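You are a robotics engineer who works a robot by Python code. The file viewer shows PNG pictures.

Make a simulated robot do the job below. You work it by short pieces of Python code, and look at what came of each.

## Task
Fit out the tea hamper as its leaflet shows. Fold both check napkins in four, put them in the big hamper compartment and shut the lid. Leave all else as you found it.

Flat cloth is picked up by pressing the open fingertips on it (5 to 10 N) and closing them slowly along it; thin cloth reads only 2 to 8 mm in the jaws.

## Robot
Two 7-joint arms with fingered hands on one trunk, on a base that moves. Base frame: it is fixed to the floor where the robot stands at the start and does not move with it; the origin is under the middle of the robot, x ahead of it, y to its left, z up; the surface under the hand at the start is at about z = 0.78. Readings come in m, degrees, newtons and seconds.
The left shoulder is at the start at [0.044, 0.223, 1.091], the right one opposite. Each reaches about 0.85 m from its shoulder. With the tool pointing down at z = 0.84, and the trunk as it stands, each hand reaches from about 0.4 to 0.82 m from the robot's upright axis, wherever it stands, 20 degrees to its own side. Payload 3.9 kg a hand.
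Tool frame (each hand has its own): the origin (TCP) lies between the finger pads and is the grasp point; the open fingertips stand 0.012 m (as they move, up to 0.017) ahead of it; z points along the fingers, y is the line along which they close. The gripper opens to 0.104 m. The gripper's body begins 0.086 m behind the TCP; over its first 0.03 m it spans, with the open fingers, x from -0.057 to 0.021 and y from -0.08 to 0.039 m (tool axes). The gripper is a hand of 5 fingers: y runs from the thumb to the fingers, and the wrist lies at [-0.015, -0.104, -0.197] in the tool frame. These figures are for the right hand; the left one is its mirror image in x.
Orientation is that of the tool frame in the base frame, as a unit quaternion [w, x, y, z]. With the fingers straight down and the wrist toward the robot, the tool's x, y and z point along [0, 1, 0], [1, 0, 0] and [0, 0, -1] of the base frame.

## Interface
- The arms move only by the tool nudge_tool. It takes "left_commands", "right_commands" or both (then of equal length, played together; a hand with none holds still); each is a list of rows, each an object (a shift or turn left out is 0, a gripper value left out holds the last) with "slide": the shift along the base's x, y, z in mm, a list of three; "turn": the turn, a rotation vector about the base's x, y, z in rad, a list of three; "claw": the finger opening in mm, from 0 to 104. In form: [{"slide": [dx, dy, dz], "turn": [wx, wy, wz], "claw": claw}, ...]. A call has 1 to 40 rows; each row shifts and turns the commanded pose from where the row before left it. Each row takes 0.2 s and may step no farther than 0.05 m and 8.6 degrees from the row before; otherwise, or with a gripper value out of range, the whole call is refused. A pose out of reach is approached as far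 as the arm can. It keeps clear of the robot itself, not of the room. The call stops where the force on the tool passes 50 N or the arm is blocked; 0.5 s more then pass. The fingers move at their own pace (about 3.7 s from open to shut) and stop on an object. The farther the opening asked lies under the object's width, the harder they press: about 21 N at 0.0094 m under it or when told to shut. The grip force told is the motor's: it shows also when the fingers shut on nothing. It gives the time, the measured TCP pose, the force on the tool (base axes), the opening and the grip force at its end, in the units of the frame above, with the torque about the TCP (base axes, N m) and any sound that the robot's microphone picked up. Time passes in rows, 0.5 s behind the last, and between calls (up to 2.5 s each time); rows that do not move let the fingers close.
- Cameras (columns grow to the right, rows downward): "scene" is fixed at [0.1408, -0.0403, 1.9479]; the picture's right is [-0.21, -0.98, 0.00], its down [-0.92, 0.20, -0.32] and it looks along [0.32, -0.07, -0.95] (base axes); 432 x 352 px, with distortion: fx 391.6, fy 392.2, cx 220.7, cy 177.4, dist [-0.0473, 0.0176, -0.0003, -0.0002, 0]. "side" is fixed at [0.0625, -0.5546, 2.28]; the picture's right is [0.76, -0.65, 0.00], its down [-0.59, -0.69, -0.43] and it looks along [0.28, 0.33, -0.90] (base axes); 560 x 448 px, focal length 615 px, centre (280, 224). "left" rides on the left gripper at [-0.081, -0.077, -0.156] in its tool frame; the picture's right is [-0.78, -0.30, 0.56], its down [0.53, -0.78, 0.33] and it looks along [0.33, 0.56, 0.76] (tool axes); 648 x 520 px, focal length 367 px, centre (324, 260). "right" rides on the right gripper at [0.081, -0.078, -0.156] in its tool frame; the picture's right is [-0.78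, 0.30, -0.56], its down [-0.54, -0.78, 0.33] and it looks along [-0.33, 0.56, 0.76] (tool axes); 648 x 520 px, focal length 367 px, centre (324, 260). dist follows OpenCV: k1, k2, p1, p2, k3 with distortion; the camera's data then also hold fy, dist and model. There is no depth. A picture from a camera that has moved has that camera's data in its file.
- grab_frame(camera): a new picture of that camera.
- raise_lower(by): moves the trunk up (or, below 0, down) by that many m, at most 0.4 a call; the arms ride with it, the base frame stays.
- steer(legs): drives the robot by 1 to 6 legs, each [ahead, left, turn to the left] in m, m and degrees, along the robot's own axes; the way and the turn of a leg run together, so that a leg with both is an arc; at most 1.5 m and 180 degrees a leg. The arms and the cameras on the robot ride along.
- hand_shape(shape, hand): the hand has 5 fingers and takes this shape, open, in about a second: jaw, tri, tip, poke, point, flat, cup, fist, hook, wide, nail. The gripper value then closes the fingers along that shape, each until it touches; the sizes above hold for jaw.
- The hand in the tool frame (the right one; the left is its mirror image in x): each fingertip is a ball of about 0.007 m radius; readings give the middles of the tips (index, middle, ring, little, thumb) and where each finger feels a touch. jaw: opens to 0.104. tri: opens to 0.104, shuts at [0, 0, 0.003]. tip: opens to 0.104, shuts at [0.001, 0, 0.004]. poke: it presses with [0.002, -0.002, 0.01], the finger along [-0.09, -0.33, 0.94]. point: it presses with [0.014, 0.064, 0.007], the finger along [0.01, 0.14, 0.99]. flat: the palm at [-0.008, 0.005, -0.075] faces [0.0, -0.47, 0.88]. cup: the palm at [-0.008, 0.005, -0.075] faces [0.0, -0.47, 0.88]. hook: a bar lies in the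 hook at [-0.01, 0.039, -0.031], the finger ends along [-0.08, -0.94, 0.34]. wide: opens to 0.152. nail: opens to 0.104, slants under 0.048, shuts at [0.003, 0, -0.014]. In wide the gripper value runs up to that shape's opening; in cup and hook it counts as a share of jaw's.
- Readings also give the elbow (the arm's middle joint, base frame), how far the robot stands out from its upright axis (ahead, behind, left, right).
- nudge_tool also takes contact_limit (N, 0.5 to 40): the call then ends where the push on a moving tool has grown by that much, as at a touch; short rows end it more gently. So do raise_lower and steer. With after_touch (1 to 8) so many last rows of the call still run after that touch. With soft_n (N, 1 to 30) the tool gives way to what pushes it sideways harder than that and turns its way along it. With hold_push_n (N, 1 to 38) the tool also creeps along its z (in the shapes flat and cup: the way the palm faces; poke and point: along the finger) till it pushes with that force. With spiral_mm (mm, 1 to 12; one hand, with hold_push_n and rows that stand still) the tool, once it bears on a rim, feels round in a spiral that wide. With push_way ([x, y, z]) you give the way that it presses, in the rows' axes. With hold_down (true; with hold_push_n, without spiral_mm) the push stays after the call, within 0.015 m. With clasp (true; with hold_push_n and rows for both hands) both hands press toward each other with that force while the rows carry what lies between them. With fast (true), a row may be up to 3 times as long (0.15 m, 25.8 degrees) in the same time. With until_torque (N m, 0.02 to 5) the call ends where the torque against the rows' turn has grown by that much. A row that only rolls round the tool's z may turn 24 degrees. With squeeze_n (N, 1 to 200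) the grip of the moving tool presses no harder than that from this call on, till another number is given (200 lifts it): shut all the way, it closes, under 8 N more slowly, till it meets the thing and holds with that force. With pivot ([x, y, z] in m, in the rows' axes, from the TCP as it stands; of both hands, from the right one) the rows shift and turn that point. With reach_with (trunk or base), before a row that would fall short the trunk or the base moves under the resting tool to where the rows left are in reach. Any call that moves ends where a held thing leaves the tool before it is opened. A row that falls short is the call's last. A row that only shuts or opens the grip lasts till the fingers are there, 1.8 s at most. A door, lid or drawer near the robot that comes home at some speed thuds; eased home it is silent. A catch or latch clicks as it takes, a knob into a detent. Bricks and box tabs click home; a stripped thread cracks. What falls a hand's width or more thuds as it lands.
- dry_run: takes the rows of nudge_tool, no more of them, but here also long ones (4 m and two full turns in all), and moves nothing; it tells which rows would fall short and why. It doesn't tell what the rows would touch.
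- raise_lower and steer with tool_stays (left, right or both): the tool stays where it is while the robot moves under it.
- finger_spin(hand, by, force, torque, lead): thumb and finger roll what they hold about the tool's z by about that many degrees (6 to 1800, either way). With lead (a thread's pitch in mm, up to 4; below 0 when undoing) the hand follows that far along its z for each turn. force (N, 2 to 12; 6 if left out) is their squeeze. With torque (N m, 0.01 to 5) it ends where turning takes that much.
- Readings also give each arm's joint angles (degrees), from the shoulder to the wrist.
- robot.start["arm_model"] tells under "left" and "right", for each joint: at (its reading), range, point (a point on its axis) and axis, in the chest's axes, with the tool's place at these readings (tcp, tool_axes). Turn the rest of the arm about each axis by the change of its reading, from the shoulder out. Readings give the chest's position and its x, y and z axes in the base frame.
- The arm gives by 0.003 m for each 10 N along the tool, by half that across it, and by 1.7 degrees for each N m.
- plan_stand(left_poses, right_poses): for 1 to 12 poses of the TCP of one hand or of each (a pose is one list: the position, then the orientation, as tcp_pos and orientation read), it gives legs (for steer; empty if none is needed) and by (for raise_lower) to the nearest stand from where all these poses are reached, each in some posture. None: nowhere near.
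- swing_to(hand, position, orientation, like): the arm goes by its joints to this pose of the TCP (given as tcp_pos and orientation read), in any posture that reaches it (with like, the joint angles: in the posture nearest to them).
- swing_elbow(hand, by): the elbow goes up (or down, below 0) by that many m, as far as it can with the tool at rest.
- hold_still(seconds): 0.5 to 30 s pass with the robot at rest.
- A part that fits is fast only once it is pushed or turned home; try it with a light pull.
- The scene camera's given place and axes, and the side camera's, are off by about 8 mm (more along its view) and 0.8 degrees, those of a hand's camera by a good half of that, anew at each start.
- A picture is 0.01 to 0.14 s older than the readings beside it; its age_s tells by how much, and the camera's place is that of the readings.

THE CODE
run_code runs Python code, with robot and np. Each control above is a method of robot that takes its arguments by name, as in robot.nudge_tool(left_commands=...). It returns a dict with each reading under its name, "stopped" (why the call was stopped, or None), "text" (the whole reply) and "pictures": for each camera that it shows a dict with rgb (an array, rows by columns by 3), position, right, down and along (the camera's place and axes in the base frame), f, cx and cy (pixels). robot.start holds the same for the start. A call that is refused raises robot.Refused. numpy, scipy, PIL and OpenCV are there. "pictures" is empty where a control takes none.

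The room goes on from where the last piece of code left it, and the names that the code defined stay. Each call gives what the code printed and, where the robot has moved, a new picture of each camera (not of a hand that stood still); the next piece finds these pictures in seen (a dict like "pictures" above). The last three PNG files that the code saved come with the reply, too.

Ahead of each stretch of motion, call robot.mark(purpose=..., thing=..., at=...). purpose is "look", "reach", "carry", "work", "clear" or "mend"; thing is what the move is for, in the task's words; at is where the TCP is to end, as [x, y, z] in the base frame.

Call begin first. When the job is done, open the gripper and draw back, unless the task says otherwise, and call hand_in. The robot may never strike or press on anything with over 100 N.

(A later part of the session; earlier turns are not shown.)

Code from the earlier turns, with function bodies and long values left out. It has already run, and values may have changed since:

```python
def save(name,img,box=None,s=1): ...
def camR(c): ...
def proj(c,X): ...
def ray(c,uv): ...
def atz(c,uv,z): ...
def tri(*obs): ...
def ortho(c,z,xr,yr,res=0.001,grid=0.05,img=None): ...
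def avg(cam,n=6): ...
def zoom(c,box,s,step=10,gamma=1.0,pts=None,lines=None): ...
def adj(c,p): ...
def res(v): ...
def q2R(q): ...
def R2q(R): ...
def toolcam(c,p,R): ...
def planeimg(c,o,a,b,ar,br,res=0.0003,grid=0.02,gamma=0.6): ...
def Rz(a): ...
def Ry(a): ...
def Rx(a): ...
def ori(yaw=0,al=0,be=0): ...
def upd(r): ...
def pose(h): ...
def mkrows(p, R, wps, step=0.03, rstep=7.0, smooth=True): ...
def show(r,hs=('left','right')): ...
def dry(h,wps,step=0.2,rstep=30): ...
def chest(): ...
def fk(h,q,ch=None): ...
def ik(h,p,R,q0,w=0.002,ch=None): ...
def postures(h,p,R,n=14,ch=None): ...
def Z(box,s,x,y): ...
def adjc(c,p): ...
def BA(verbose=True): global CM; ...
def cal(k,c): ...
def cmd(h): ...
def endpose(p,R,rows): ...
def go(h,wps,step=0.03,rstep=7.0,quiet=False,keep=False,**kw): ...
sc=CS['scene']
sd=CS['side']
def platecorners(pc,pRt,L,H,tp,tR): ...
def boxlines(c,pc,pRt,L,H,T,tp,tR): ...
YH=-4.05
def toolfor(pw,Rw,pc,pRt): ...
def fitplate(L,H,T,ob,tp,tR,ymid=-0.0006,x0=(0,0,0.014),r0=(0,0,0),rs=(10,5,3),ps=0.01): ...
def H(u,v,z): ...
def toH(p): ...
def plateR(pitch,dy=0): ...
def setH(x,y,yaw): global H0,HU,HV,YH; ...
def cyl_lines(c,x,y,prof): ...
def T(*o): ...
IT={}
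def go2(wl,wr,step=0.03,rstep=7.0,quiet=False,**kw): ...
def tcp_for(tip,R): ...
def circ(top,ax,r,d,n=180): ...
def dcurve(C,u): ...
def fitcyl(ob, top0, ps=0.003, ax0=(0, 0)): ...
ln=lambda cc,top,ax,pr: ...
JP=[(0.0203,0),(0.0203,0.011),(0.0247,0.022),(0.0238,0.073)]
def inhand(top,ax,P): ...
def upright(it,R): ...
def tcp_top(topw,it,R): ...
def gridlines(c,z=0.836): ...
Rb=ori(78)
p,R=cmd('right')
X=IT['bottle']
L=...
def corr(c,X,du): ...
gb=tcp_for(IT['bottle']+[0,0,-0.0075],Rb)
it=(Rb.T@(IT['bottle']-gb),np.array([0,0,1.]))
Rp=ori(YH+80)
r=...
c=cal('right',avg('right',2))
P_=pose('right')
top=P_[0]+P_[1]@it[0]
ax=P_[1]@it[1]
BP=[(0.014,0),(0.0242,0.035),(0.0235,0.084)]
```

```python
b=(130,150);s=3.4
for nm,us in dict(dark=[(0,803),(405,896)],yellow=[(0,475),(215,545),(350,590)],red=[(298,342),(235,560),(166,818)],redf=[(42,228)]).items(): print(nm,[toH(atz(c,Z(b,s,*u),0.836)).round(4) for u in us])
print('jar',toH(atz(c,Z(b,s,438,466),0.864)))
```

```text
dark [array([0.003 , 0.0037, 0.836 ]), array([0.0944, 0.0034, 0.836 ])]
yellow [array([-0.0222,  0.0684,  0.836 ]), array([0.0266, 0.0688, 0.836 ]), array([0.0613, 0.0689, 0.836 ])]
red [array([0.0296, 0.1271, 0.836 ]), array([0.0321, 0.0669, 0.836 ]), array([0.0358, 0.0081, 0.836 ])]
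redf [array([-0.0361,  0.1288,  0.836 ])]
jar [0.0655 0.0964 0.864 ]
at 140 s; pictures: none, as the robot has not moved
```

```python
setH(0.484,-0.455,-1.4)
r=go('right',[dict(p=tcp_top(H(0.068,0.0338,0.965),it,Rp),n=2),dict(p=tcp_top(H(0.0688,0.0338,0.91),it,Rp),n=4),dict(p=tcp_top(H(0.068,0.0338,0.870),it,Rp),n=7)],contact_limit=3)
P_=pose('right');top=P_[0]+P_[1]@it[0]; print(toH(top))
```

```text
t 145.0 stopped: stopped in row 13 (right hand): the force on the tool changed by as much as was asked; the commanded pose now lies on the row's line, as far along as the tool got
right [ 0.5522 -0.4223  0.8755] y [ 0.203  0.979 -0.002] z [ 0.002 -0.002 -1.   ] F [0.0, -0.5, -0.6] M [0.06, 0.0, -0.01] w 0.0238 g 9.9 q [77.4, 52.4, -51.7, 51.7, 103.4, -94.7, -80.2] el [0.248, -0.473, 1.031]
   right_touch : [[0.0045, 0.0123, 0.0041], [-0.0072, 0.011, 0.0043], None, None, [-0.0005, -0.0161, 0.0028]]
   right joints allow a turn about the tool's z of : [240.0, -30.0]
   stopped in row 13 (right hand) : the force on the tool changed by as much as was asked; the commanded pose now lies on the row's line, as far along as the tool got
[0.0674 0.0344 0.8795]
at 145 s; pictures: scene, right, side
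```

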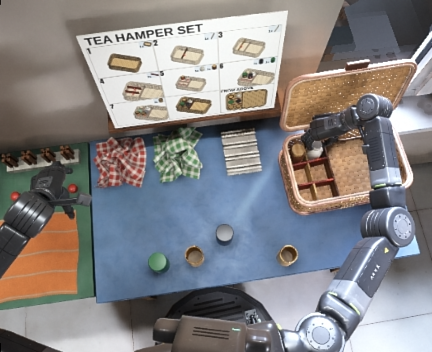

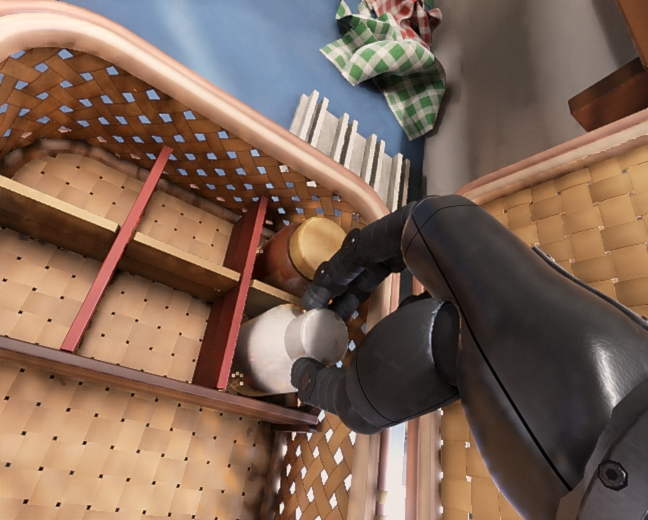

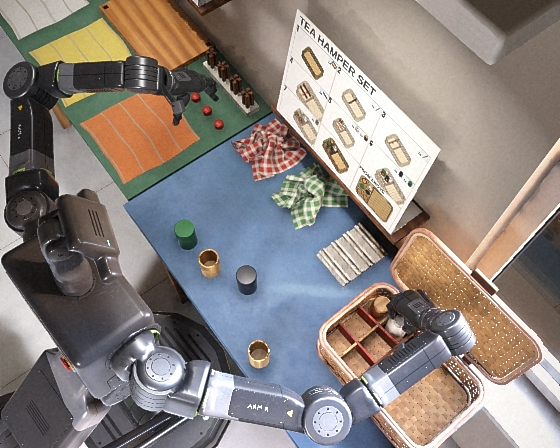

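```python
Rg=ori(72); gg=tcp_for(IT['green']+[0,0,-0.010],Rg)
d=dry('right',[dict(p=(0.54,-0.41,0.93)),dict(p=(0.42,-0.15,0.94)),dict(p=gg+[0,0,0.05],R=Rg),dict(p=gg),dict(p=gg+[0,0,0.11]),dict(p=(0.42,-0.15,0.98),R=ori(35)),dict(p=H(0,0.097,0.975),R=ori(YH)),dict(p=H(0,0.097,0.86))])
if 'every row' in d['text']:
    robot.mark(purpose='clear',thing='white bottle',at=[0.55,-0.42,0.925])
    p,R=cmd('right')
    r=go('right',[dict(claw=36,n=1)],quiet=True)
    robot.mark(purpose='reach',thing='green tin',at=gg.tolist())
    r=go('right',[dict(p=p+[0,0,0.02],n=1),dict(p=p+[-0.012,0.01,0.052],n=2),dict(p=(0.49,-0.30,0.94),n=4,claw=68),dict(p=(0.35,0.03,0.93),R=Rg,n=10),dict(p=gg+[0.004,-0.01,0.048],n=3),dict(p=gg+[0,0,0.03],n=2)])
    c=cal('right',avg('right',2)); X=IT['green']
    L=cyl_lines(c,*IT['green'][:2],[(0.025,IT['green'][2])])
    zoom(c,(150,180,480,480),3.6,step=20,gamma=0.7,lines=L).save('a.png')
    zoom(avg('side',3),(310,270,440,390),8,lines=gridlines(sd)).save('b.png')
```

```text
12 every row is in reach
right fingertips at the last pose, as now bent (base frame): [[0.502, -0.35, 0.856], [0.503, -0.366, 0.857], [0.481, -0.382, 0.926], [0.479, -0.394, 0.93], [0.465, -0.358, 0.857]]
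t 152.1 stopped: None
right [0.3124 0.1021 0.8856] y [ 0.306  0.952 -0.002] z [-0.    -0.002 -1.   ] F [-0.2, -0.5, -0.5] M [0.1, -0.04, -0.02] w 0.0659 g 0.1 q [77.4, 14.2, -74.0, 123.9, 60.2, -77.7, 31.8] el [0.35, -0.285, 0.988]
   right joints allow a turn about the tool's z of : [130.0, -200.0]
at 152 s; pictures: scene, right, side, a.png, b.png
```

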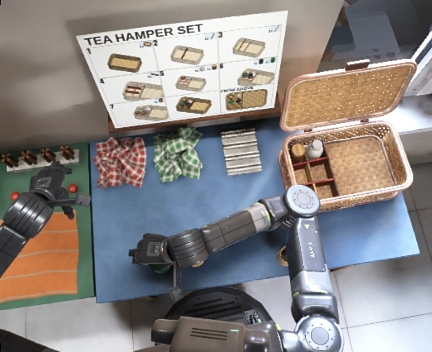

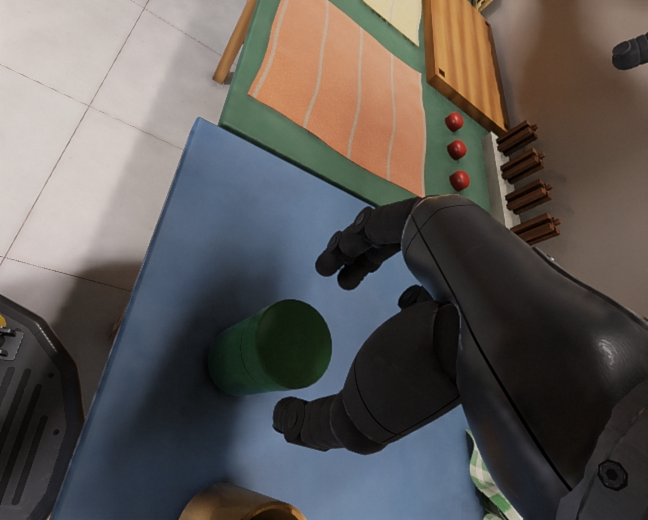

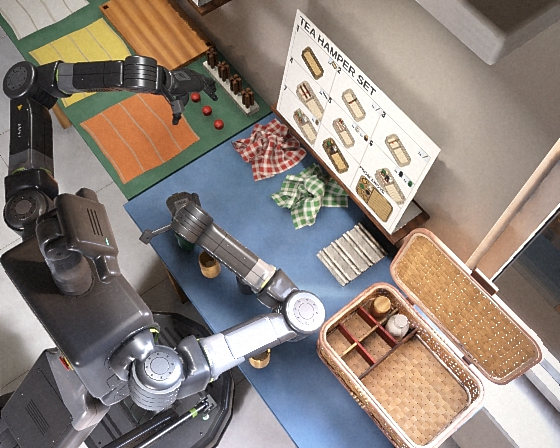

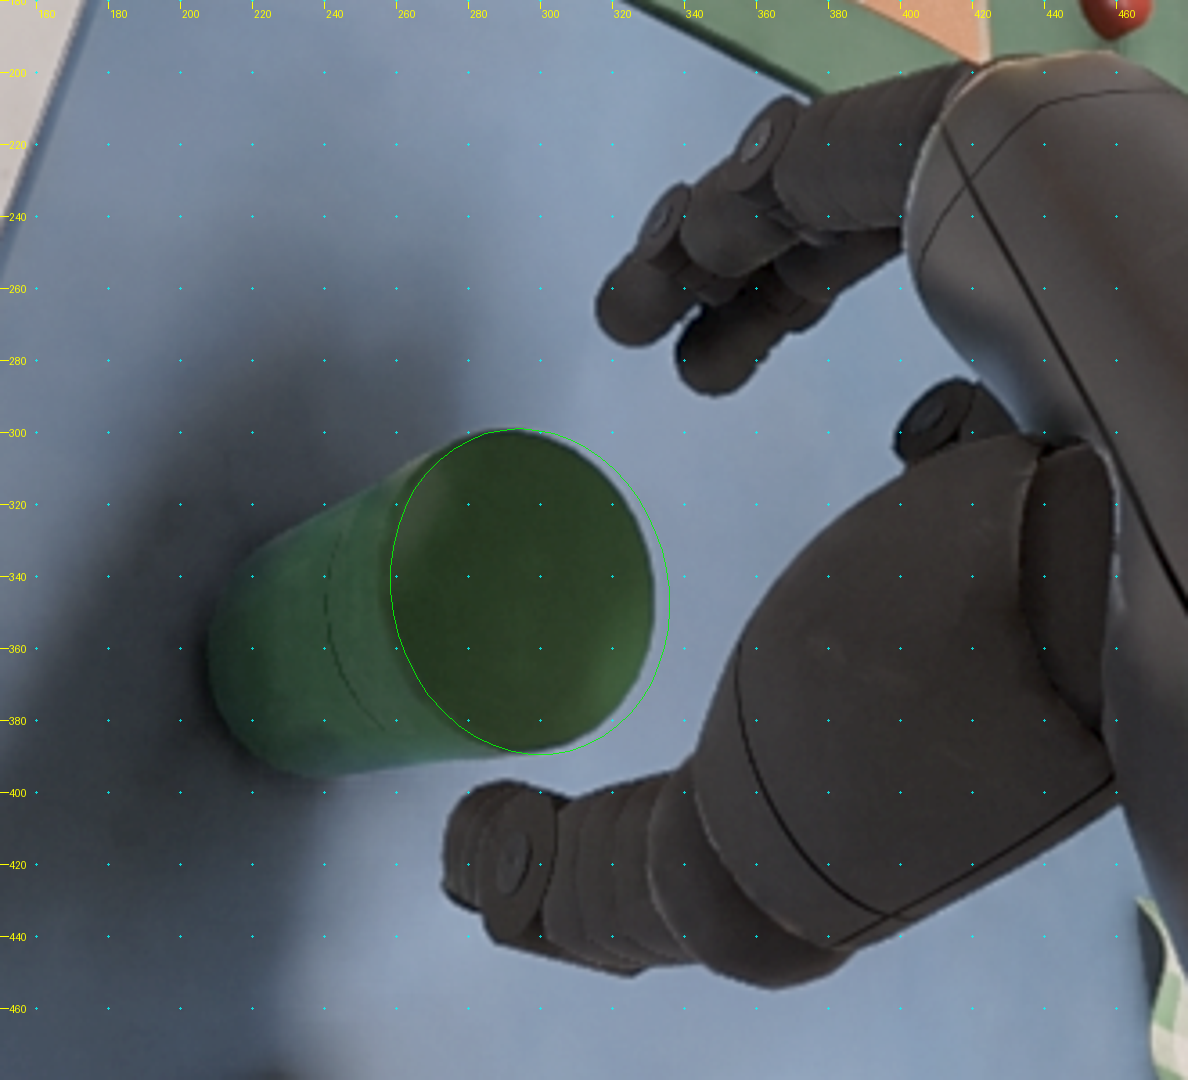

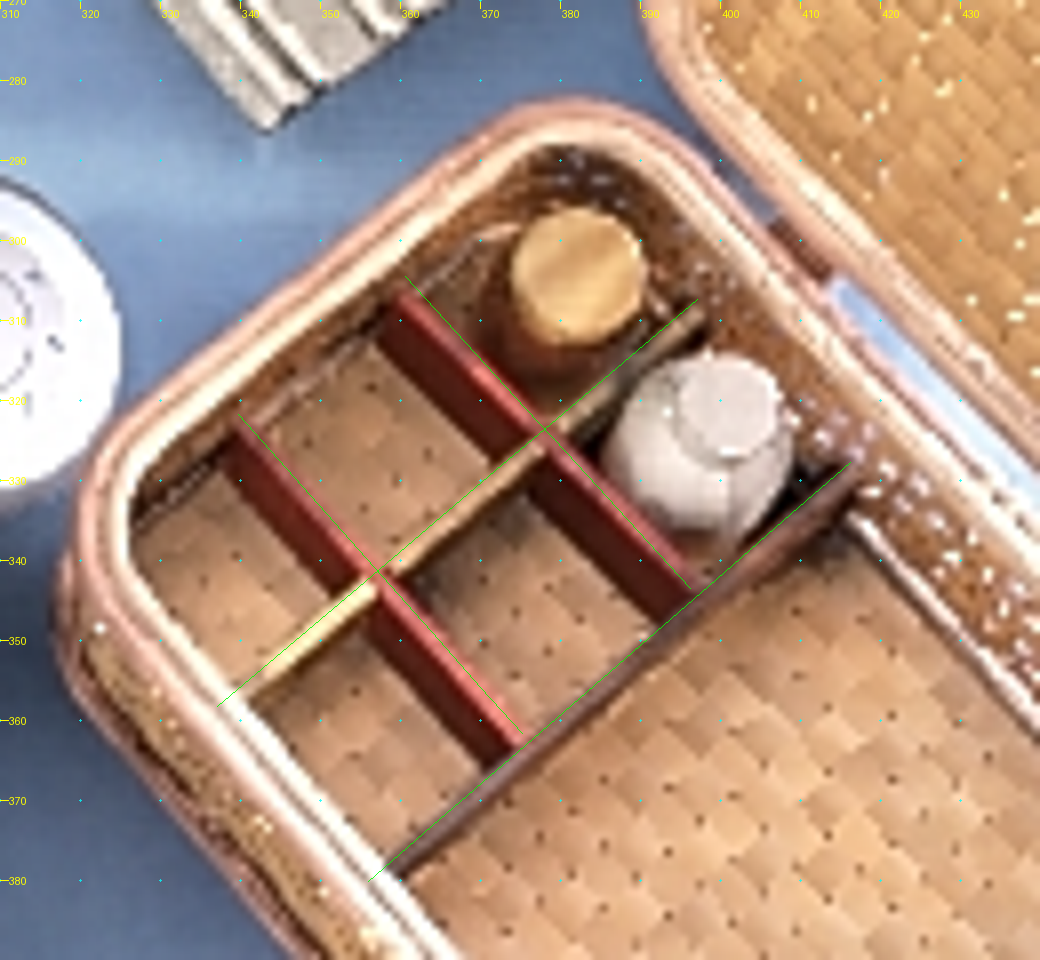

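```python
setH(0.4843,-0.4580,-1.4)
IT['green'][2]=0.862; IT['green']=atz(c,(293.5,343.5),0.862); print(IT['green'])
gg=tcp_for(IT['green']+[0,0,-0.010],Rg)
r=go('right',[dict(p=gg,n=3)],quiet=True)
r=go('right',[dict(claw=0,n=1)],squeeze_n=10)
if r['right_grasp_force']<8: r=go('right',[dict(n=2)],quiet=True)
assert r['right_grasp_force']>5
it=(Rg.T@(IT['green']-gg),np.array([0,0,1.]))
Rp=ori(YH)
robot.mark(purpose='carry',thing='green tin',at=H(-0.002,0.096,0.86).tolist())
r=go('right',[dict(p=gg+[0,0,0.012],n=1),dict(p=gg+[0.02,0,0.07],n=2),dict(p=(0.375,0.04,0.965),R=ori(62),n=3),dict(p=(0.45,-0.2,0.98),R=ori(22),n=8),dict(p=tcp_top(H(-0.004,0.115,0.985),it,Rp),R=Rp,n=5),dict(p=tcp_top(H(-0.002,0.0955,0.972),it,Rp),n=2)])
c=cal('right',avg('right',2));P_=pose('right');top=P_[0]+P_[1]@it[0];ax=P_[1]@it[1]
TP=[(0.0248,0),(0.0245,0.079)]
zoom(c,(130,150,480,500),3.4,step=20,gamma=0.6,lines=ln(c,top,ax,TP)+gridlines(c)).save('a.png')
zoom(avg('scene',3),(275,110,365,215),10,lines=ln(sc,top,ax,TP)).save('b.png')
```

```text
[0.3095 0.1005 0.862 ]
t 154.9 stopped: None
right [0.3089 0.101  0.8557] y [ 0.306  0.952 -0.002] z [-0.    -0.002 -1.   ] F [-0.4, -0.4, 0.2] M [0.08, -0.08, -0.04] w 0.0426 g 9.7 q [73.9, 15.3, -77.1, 124.2, 55.6, -75.5, 31.4] el [0.342, -0.291, 0.969]
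   left_mean force : [0.14, -0.03, 0.78]
   right_mean force : [-0.46, -0.37, -0.01]
   right_touch : [[0.0075, 0.0212, 0.0036], [-0.0068, 0.0246, 0.004], None, None, [-0.0003, -0.0248, 0.0032]]
   right joints allow a turn about the tool's z of : [130.0, -200.0]
t 160.4 stopped: None
right [ 0.4842 -0.3614  0.966 ] y [ 1.    -0.02   0.003] z [ 0.003 -0.003 -1.   ] F [-0.1, -0.3, -1.3] M [0.05, -0.05, 0.02] w 0.0419 g 9.9 q [75.9, 75.1, -51.6, 114.9, 69.6, -79.4, 37.8] el [0.141, -0.536, 1.066]
   right_touch : [[0.0064, 0.0233, 0.0036], [-0.0077, 0.0259, 0.0038], None, None, [0.0001, -0.0245, 0.0031]]
   right joints allow a turn about the tool's z of : [150.0, -190.0]
at 160 s; pictures: scene, right, side, a.png, b.png
```

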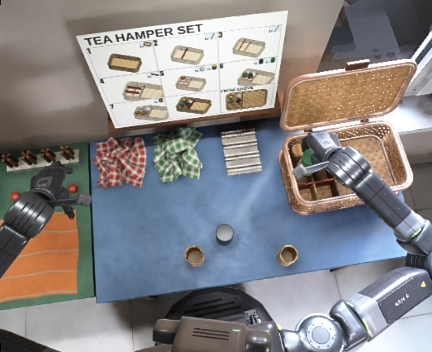

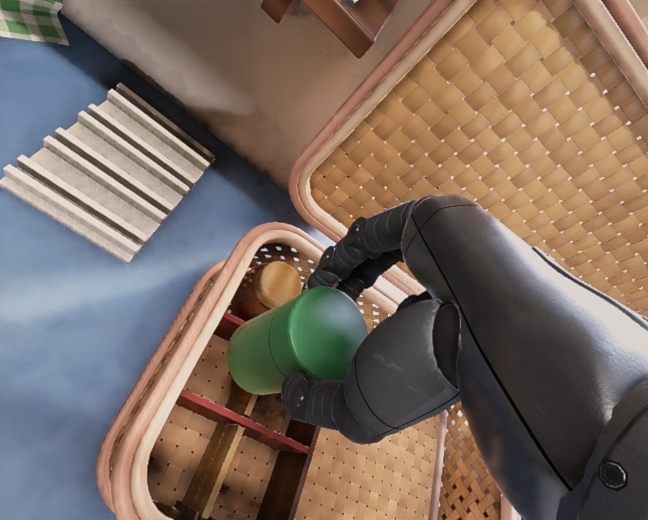

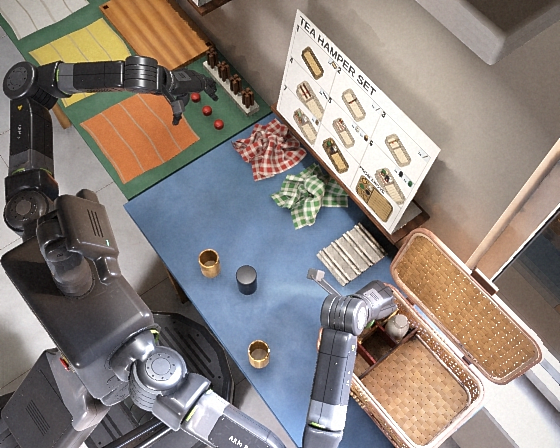

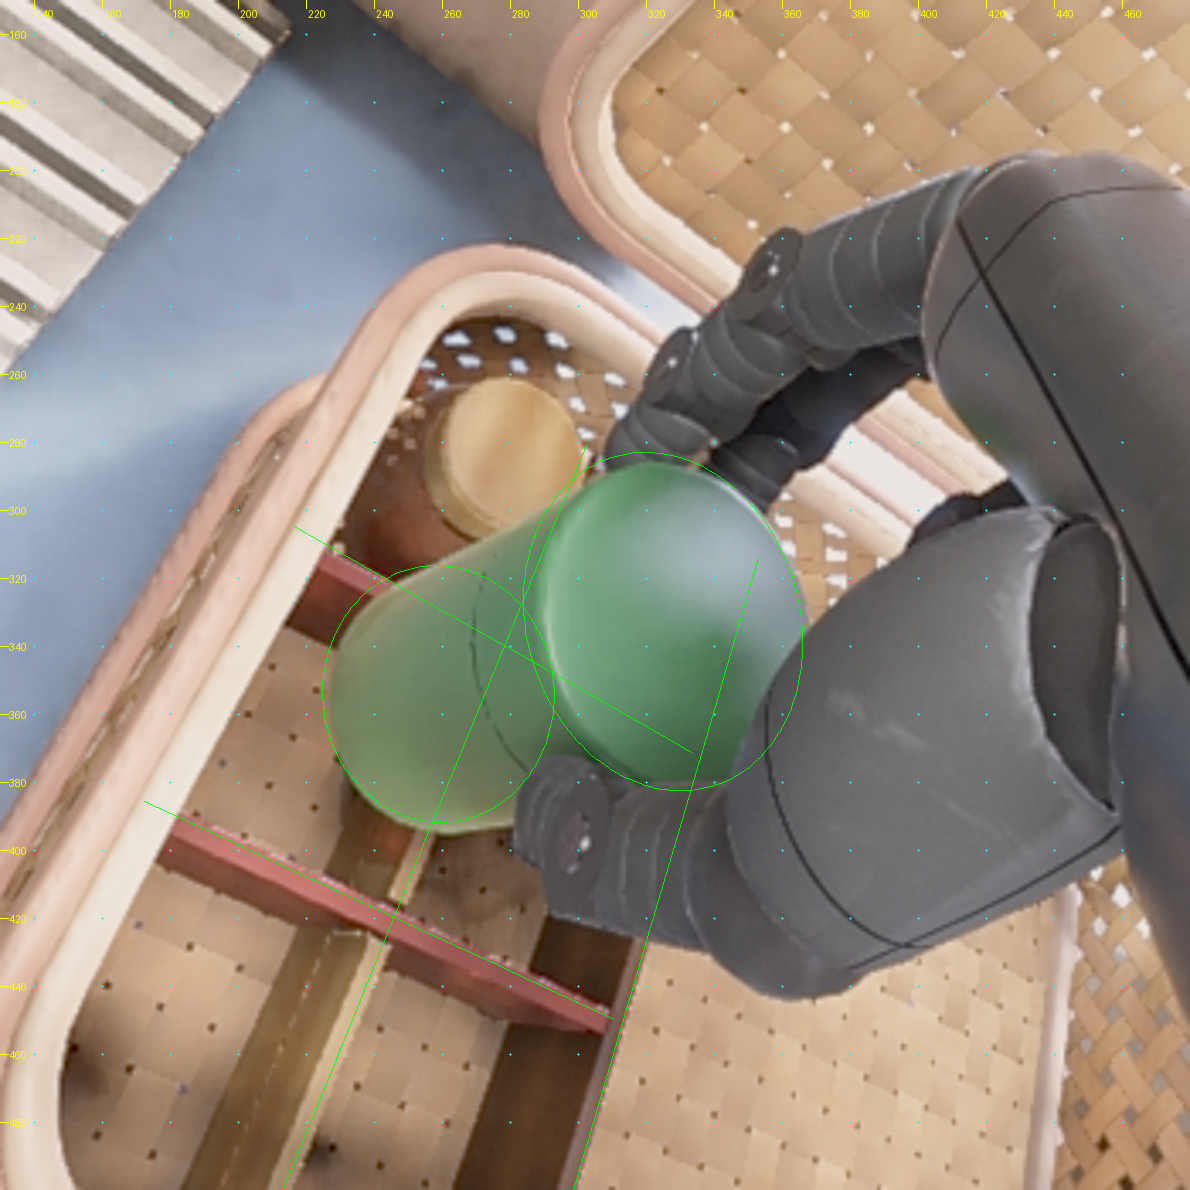

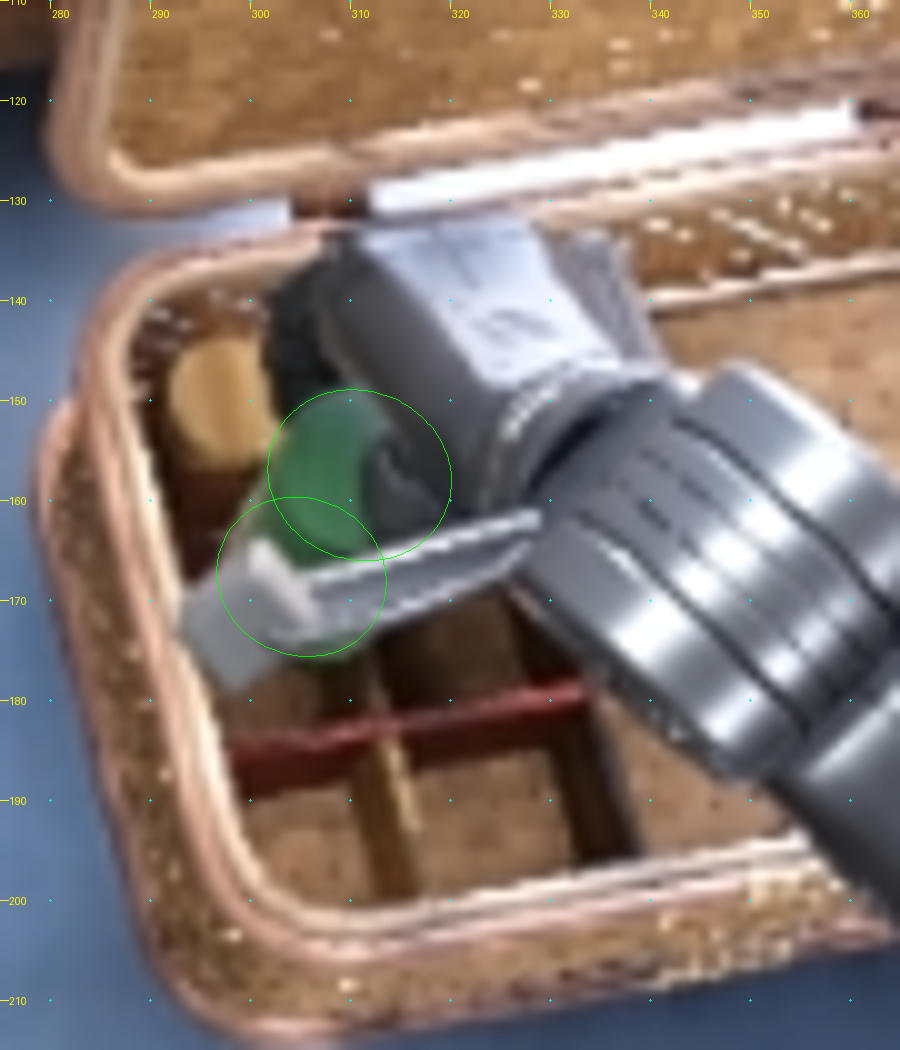

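```python
r=go('right',[dict(p=tcp_top(H(-0.0015,0.098,0.96),it,Rp),n=2),dict(p=tcp_top(H(-0.0015,0.0982,0.905),it,Rp),n=4),dict(p=tcp_top(H(-0.002,0.098,0.861),it,Rp),n=7)],contact_limit=3)
P_=pose('right');top=P_[0]+P_[1]@it[0]; print(toH(top))
```

```text
t 165.4 stopped: stopped in row 13 (right hand): the force on the tool changed by as much as was asked; the commanded pose now lies on the row's line, as far along as the tool got
right [ 0.4839 -0.3587  0.8639] y [ 1.    -0.02   0.001] z [ 0.001 -0.004 -1.   ] F [0.1, -0.2, 0.5] M [0.05, 0.01, 0.02] w 0.042 g 9.8 q [62.8, 76.8, -56.9, 116.5, 58.5, -64.8, 43.4] el [0.126, -0.538, 1.048]
   right_touch : [[0.0073, 0.0235, 0.0039], [-0.0069, 0.0252, 0.0042], None, None, [0.0, -0.0253, 0.0032]]
   right joints allow a turn about the tool's z of : [130.0, -200.0]
   stopped in row 13 (right hand) : the force on the tool changed by as much as was asked; the commanded pose now lies on the row's line, as far along as the tool got
[-0.0028  0.0993  0.8704]
at 165 s; pictures: scene, right, side
```

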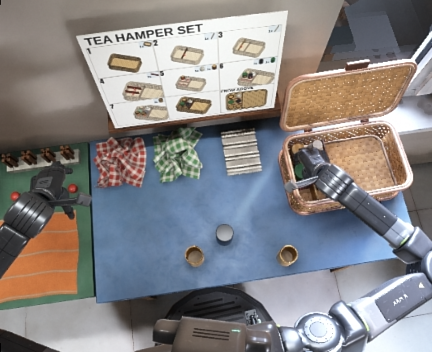

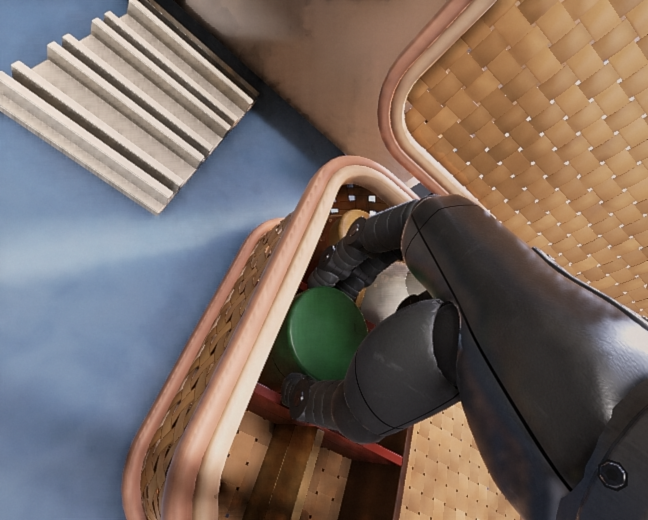

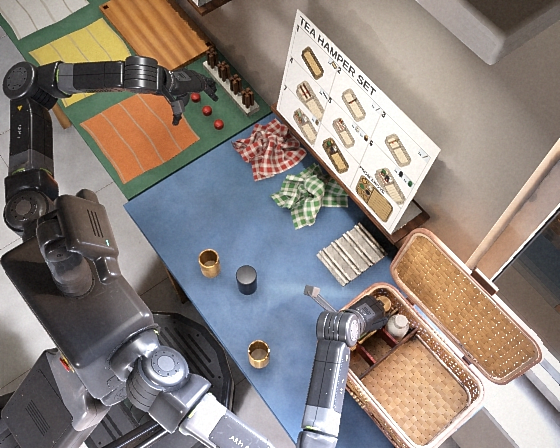

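```python
Rg=ori(45); IT['black']=np.array((0.353,-0.0963,0.862)); gg=tcp_for(IT['black']+[0,0,-0.010],Rg)
robot.mark(purpose='clear',thing='green tin',at=[0.484,-0.36,0.92])
p,R=cmd('right')
r=go('right',[dict(claw=53,n=1)])
robot.mark(purpose='reach',thing='black tin',at=gg.tolist())
r=go('right',[dict(p=p+[0,0,0.018],n=1),dict(p=p+[-0.003,0.002,0.052],n=2),dict(p=(0.455,-0.30,0.93),R=ori(10),n=2,claw=68),dict(p=(0.375,-0.135,0.925),R=ori(40),n=6),dict(p=gg+[0.002,-0.005,0.045],R=Rg,n=2),dict(p=gg+[0,0,0.03],n=2)])
c=cal('right',avg('right',2))
L=cyl_lines(c,*IT['black'][:2],[(0.025,IT['black'][2])])+cyl_lines(c,*IT['cupL'][:2],[(0.025,IT['cupL'][2])])
zoom(c,(0,150,480,480),2.8,step=20,gamma=0.7,lines=L).save('a.png')
zoom(avg('side',3),(310,270,440,390),8,lines=gridlines(sd)).save('b.png')
```

```text
t 167.5 stopped: None
right [ 0.485  -0.3591  0.8636] y [ 1.    -0.02   0.006] z [ 0.006 -0.006 -1.   ] F [-1.0, -0.2, 0.6] M [0.05, -0.11, 0.03] w 0.0538 g 0.0 q [62.7, 76.7, -56.9, 116.3, 58.4, -64.6, 43.4] el [0.126, -0.538, 1.048]
   left_mean force : [-0.41, 0.52, 0.47]
   right_mean force : [-0.65, -0.22, 0.77]
   right_touch : [None, [-0.0094, 0.0542, -0.0039], None, None, None]
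   right joints allow a turn about the tool's z of : [130.0, -200.0]
t 171.6 stopped: None
right [ 0.354  -0.0964  0.8851] y [ 0.706  0.708 -0.004] z [-0.006  0.    -1.   ] F [-0.2, -0.5, -0.3] M [0.09, -0.04, 0.0] w 0.0684 g 0.1 q [68.5, 51.2, -60.7, 140.7, 61.3, -78.0, 38.0] el [0.241, -0.467, 0.995]
   right joints allow a turn about the tool's z of : [10.0, -220.0]
at 172 s; pictures: scene, right, side, a.png, b.png
```

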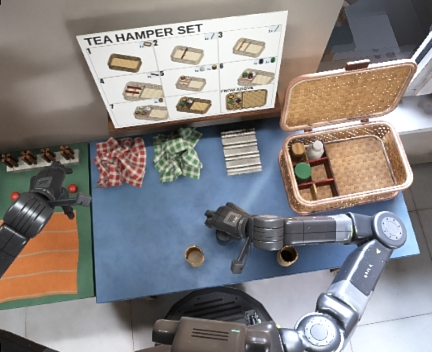

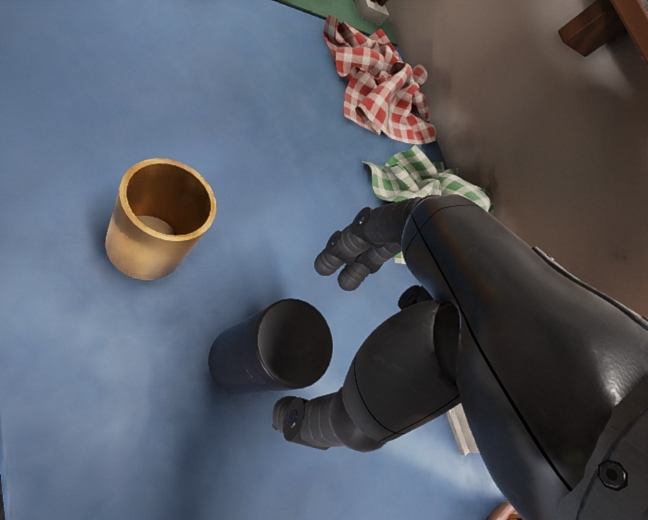

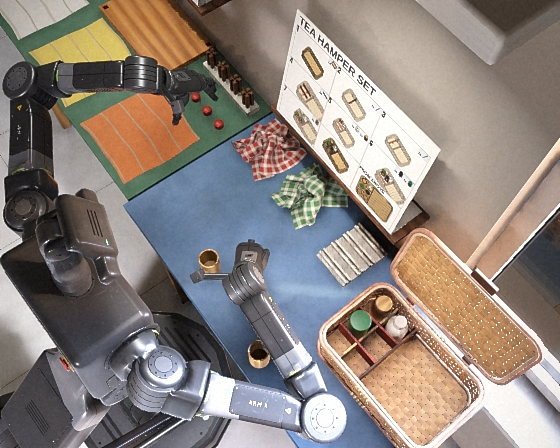

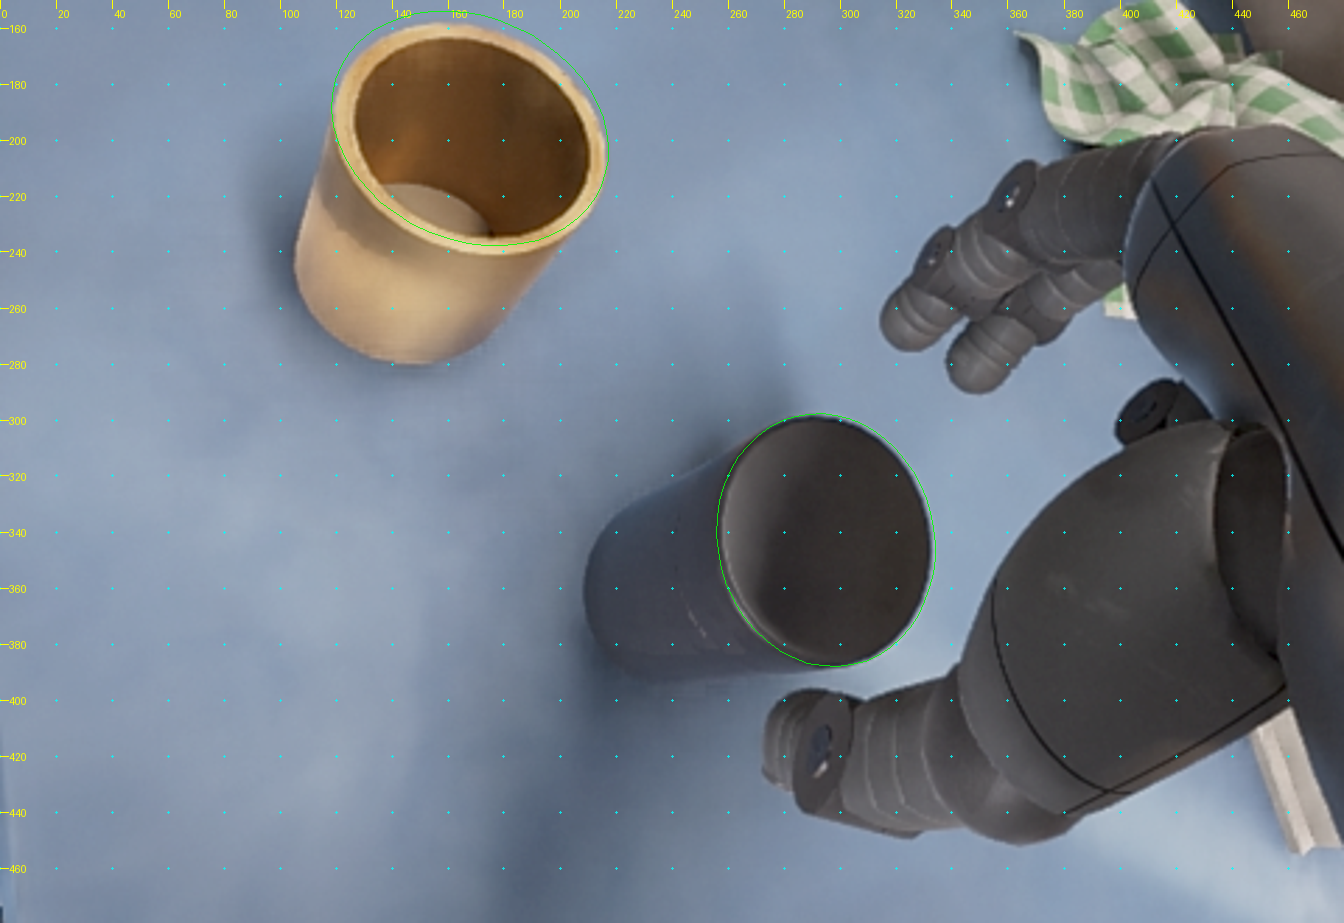

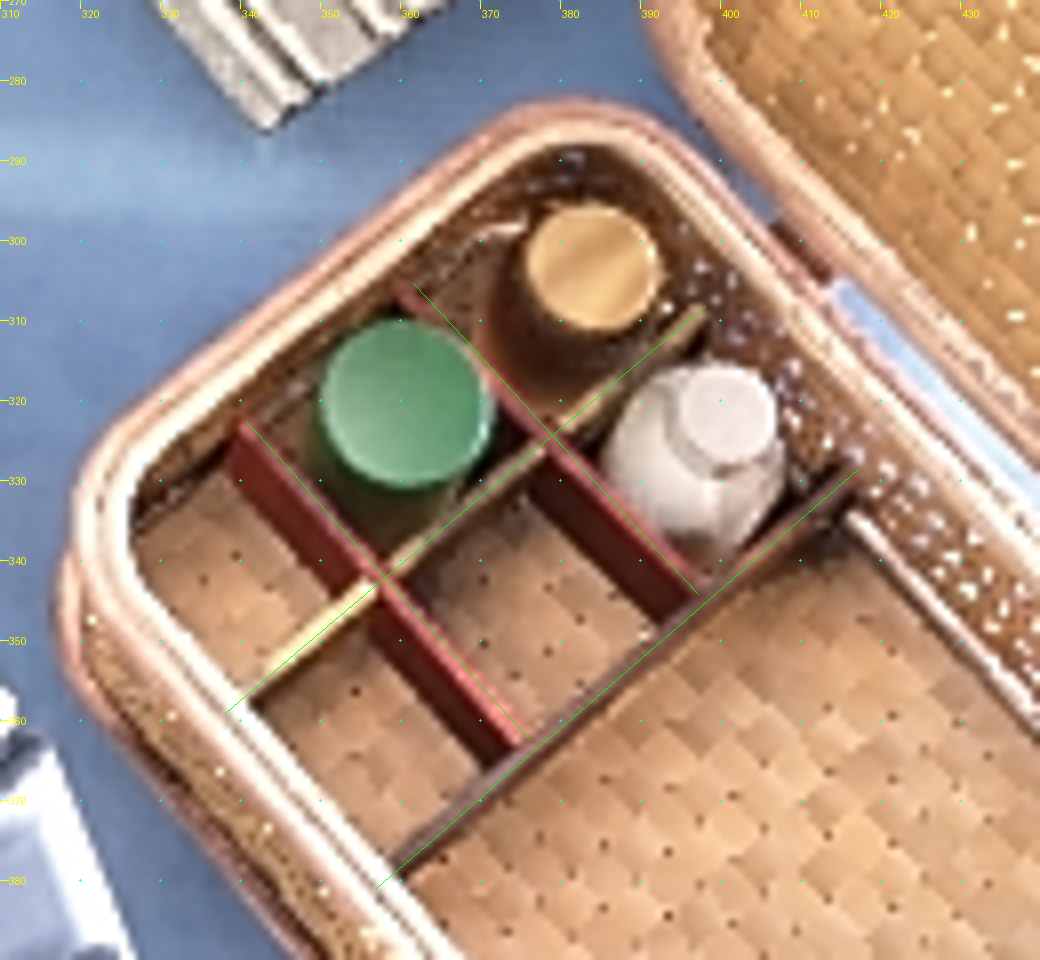

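```python
IT['cupL']=corr(c,IT['cupL'],(0,3.5)); cL=c; print(IT['cupL'])
r=go('right',[dict(p=gg,n=3)],quiet=True)
r=go('right',[dict(claw=0,n=1)],squeeze_n=10)
if r['right_grasp_force']<8: r=go('right',[dict(n=2)],quiet=True)
assert r['right_grasp_force']>5
it=(Rg.T@(IT['black']-gg),np.array([0,0,1.]))
Rp=ori(YH-30)
robot.mark(purpose='carry',thing='black tin',at=H(0,0.033,0.86).tolist())
r=go('right',[dict(p=gg+[0.002,0,0.012],n=1),dict(p=gg+[0.025,-0.01,0.07],n=2),dict(p=(0.425,-0.16,0.968),R=ori(28),n=3),dict(p=(0.475,-0.30,0.985),R=ori(-5),n=5),dict(p=tcp_top(H(0,0.05,0.985),it,Rp),R=Rp,n=4),dict(p=tcp_top(H(0,0.033,0.96),it,Rp),n=2)])
c=cal('right',avg('right',2));P_=pose('right');top=P_[0]+P_[1]@it[0];ax=P_[1]@it[1]
zoom(c,(130,150,480,500),3.4,step=20,gamma=0.6,lines=ln(c,top,ax,TP)+gridlines(c)).save('a.png')
```

```text
[ 0.3101 -0.002   0.8585]
t 174.7 stopped: None
right [ 0.3535 -0.0975  0.8555] y [ 0.706  0.708 -0.004] z [-0.006  0.    -1.   ] F [-0.3, -0.8, -0.1] M [0.11, -0.04, 0.02] w 0.0419 g 9.5 q [63.8, 52.1, -63.1, 140.3, 55.5, -74.8, 37.0] el [0.23, -0.471, 0.981]
   left_mean force : [-0.29, 0.4, 0.47]
   right_mean force : [-0.17, -0.64, -0.17]
   right_touch : [[0.006, 0.0233, 0.0043], [-0.0085, 0.0232, 0.004], None, None, [0.0006, -0.0259, 0.0035]]
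   right joints allow a turn about the tool's z of : [20.0, -220.0]
t 179.2 stopped: None
right [ 0.4861 -0.4259  0.9536] y [ 0.853 -0.522 -0.002] z [ 0.002  0.005 -1.   ] F [0.1, -0.5, -0.9] M [0.05, 0.01, 0.03] w 0.0419 g 10.4 q [74.9, 75.3, -52.6, 112.2, 57.6, -90.1, 61.7] el [0.14, -0.536, 1.064]
   right_touch : [[0.0067, 0.0233, 0.0038], [-0.008, 0.0234, 0.0038], None, None, [0.0016, -0.0266, 0.0034]]
   right joints allow a turn about the tool's z of : [130.0, -200.0]
at 179 s; pictures: scene, right, side, a.png
```

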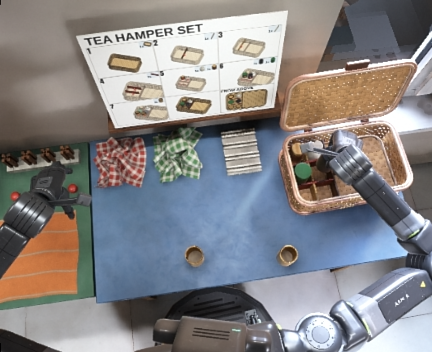

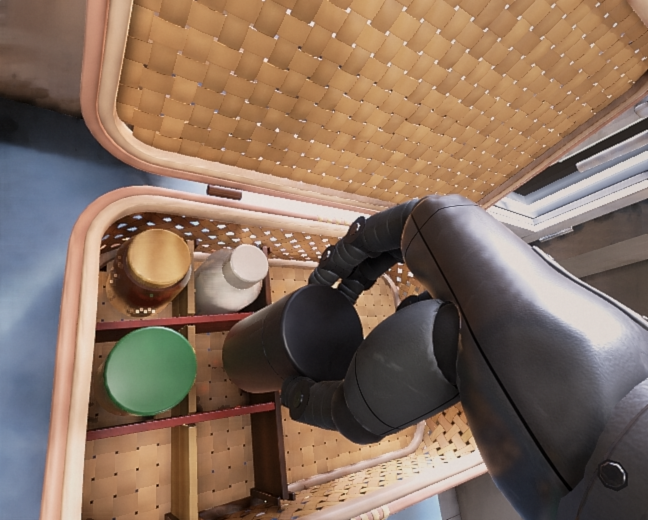

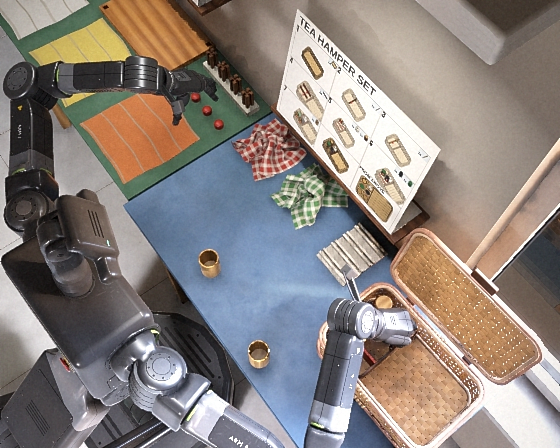

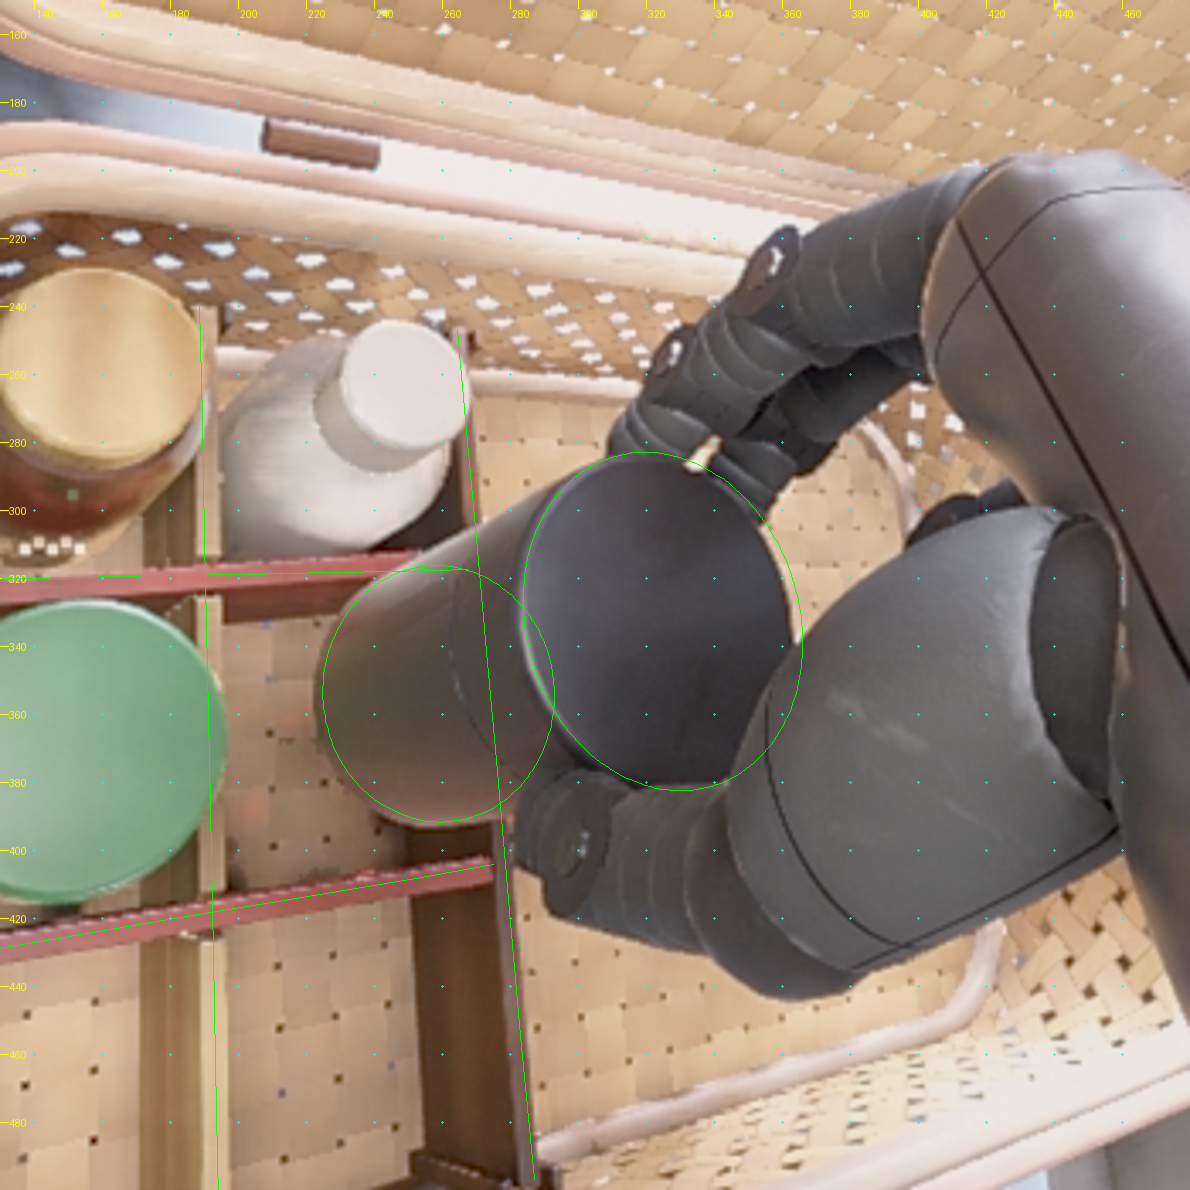

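```python
r=go('right',[dict(p=tcp_top(H(0.0,0.0312,0.945),it,Rp),n=1),dict(p=tcp_top(H(0.0,0.0312,0.905),it,Rp),n=3),dict(p=tcp_top(H(0.0,0.0312,0.862),it,Rp),n=7)],contact_limit=3)
P_=pose('right');top=P_[0]+P_[1]@it[0]; print(toH(top))
assert top[2]<0.874
Rg=ori(80); IT['cupR']=np.array((0.2585,-0.258,0.857)); gg=tcp_for(IT['cupR']+[0,0,-0.009],Rg)
wp=lambda p:[dict(p=p+[0,0,0.018],n=1),dict(p=p+[-0.003,0,0.055],n=2),dict(p=(0.44,-0.40,0.935),R=ori(-5),n=4,claw=68),dict(p=(0.34,-0.32,0.935),R=ori(45),n=7),dict(p=gg+[0.012,-0.01,0.055],R=ori(74),n=5),dict(p=gg+[0,0,0.03],R=Rg,n=2)]
d=dry('right',[{k:v for k,v in w.items() if k!='n'} for w in wp(P_[0])]+[dict(p=gg),dict(p=gg+[0.02,0,0.1]),dict(p=H(-0.066,0.033,0.97),R=ori(YH+88)),dict(p=H(-0.066,0.033,0.855))])
if 'every row' in d['text']:
    robot.mark(purpose='clear',thing='black tin',at=[0.484,-0.426,0.92])
    p,R=cmd('right')
    r=go('right',[dict(claw=54,n=1)],quiet=True); print(r.get('right_touch'))
    robot.mark(purpose='reach',thing='cup',at=gg.tolist())
    r=go('right',wp(p))
    c=cal('right',avg('right',2))
    zoom(c,(150,180,480,480),3.6,step=20,gamma=0.7,lines=cyl_lines(c,*IT['cupR'][:2],[(0.025,IT['cupR'][2])])).save('a.png')
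```

```text
t 183.8 stopped: stopped in row 11 (right hand): the force on the tool changed by as much as was asked; the commanded pose now lies on the row's line, as far along as the tool got
right [ 0.4858 -0.4271  0.8637] y [ 0.853 -0.522 -0.004] z [-0.001  0.006 -1.   ] F [0.1, -0.2, -0.6] M [0.02, -0.03, 0.0] w 0.0415 g 9.6 q [65.8, 77.2, -59.9, 113.1, 50.0, -77.2, 68.8] el [0.126, -0.539, 1.052]
   right_touch : [[0.0065, 0.0231, 0.0038], [-0.0087, 0.0211, 0.0038], None, None, [0.0021, -0.0257, 0.0026]]
   right joints allow a turn about the tool's z of : [120.0, -210.0]
   stopped in row 11 (right hand) : the force on the tool changed by as much as was asked; the commanded pose now lies on the row's line, as far along as the tool got
[0.0008 0.0309 0.8702]
12 every row is in reach
right fingertips at the last pose, as now bent (base frame): [[0.412, -0.395, 0.851], [0.43, -0.397, 0.851], [0.444, -0.43, 0.92], [0.456, -0.432, 0.925], [0.416, -0.455, 0.851]]
None
t 190.6 stopped: None
right [ 0.2585 -0.2587  0.8812] y [0.173 0.985 0.008] z [ 0.001  0.008 -1.   ] F [-0.2, -0.3, -0.2] M [0.06, -0.03, -0.02] w 0.0693 g 0.0 q [68.2, 99.4, -66.9, 139.8, 116.5, -55.6, -48.7] el [0.016, -0.549, 1.114]
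   right joints allow a turn about the tool's z of : [10.0, -170.0]
at 191 s; pictures: scene, right, side, a.png
```

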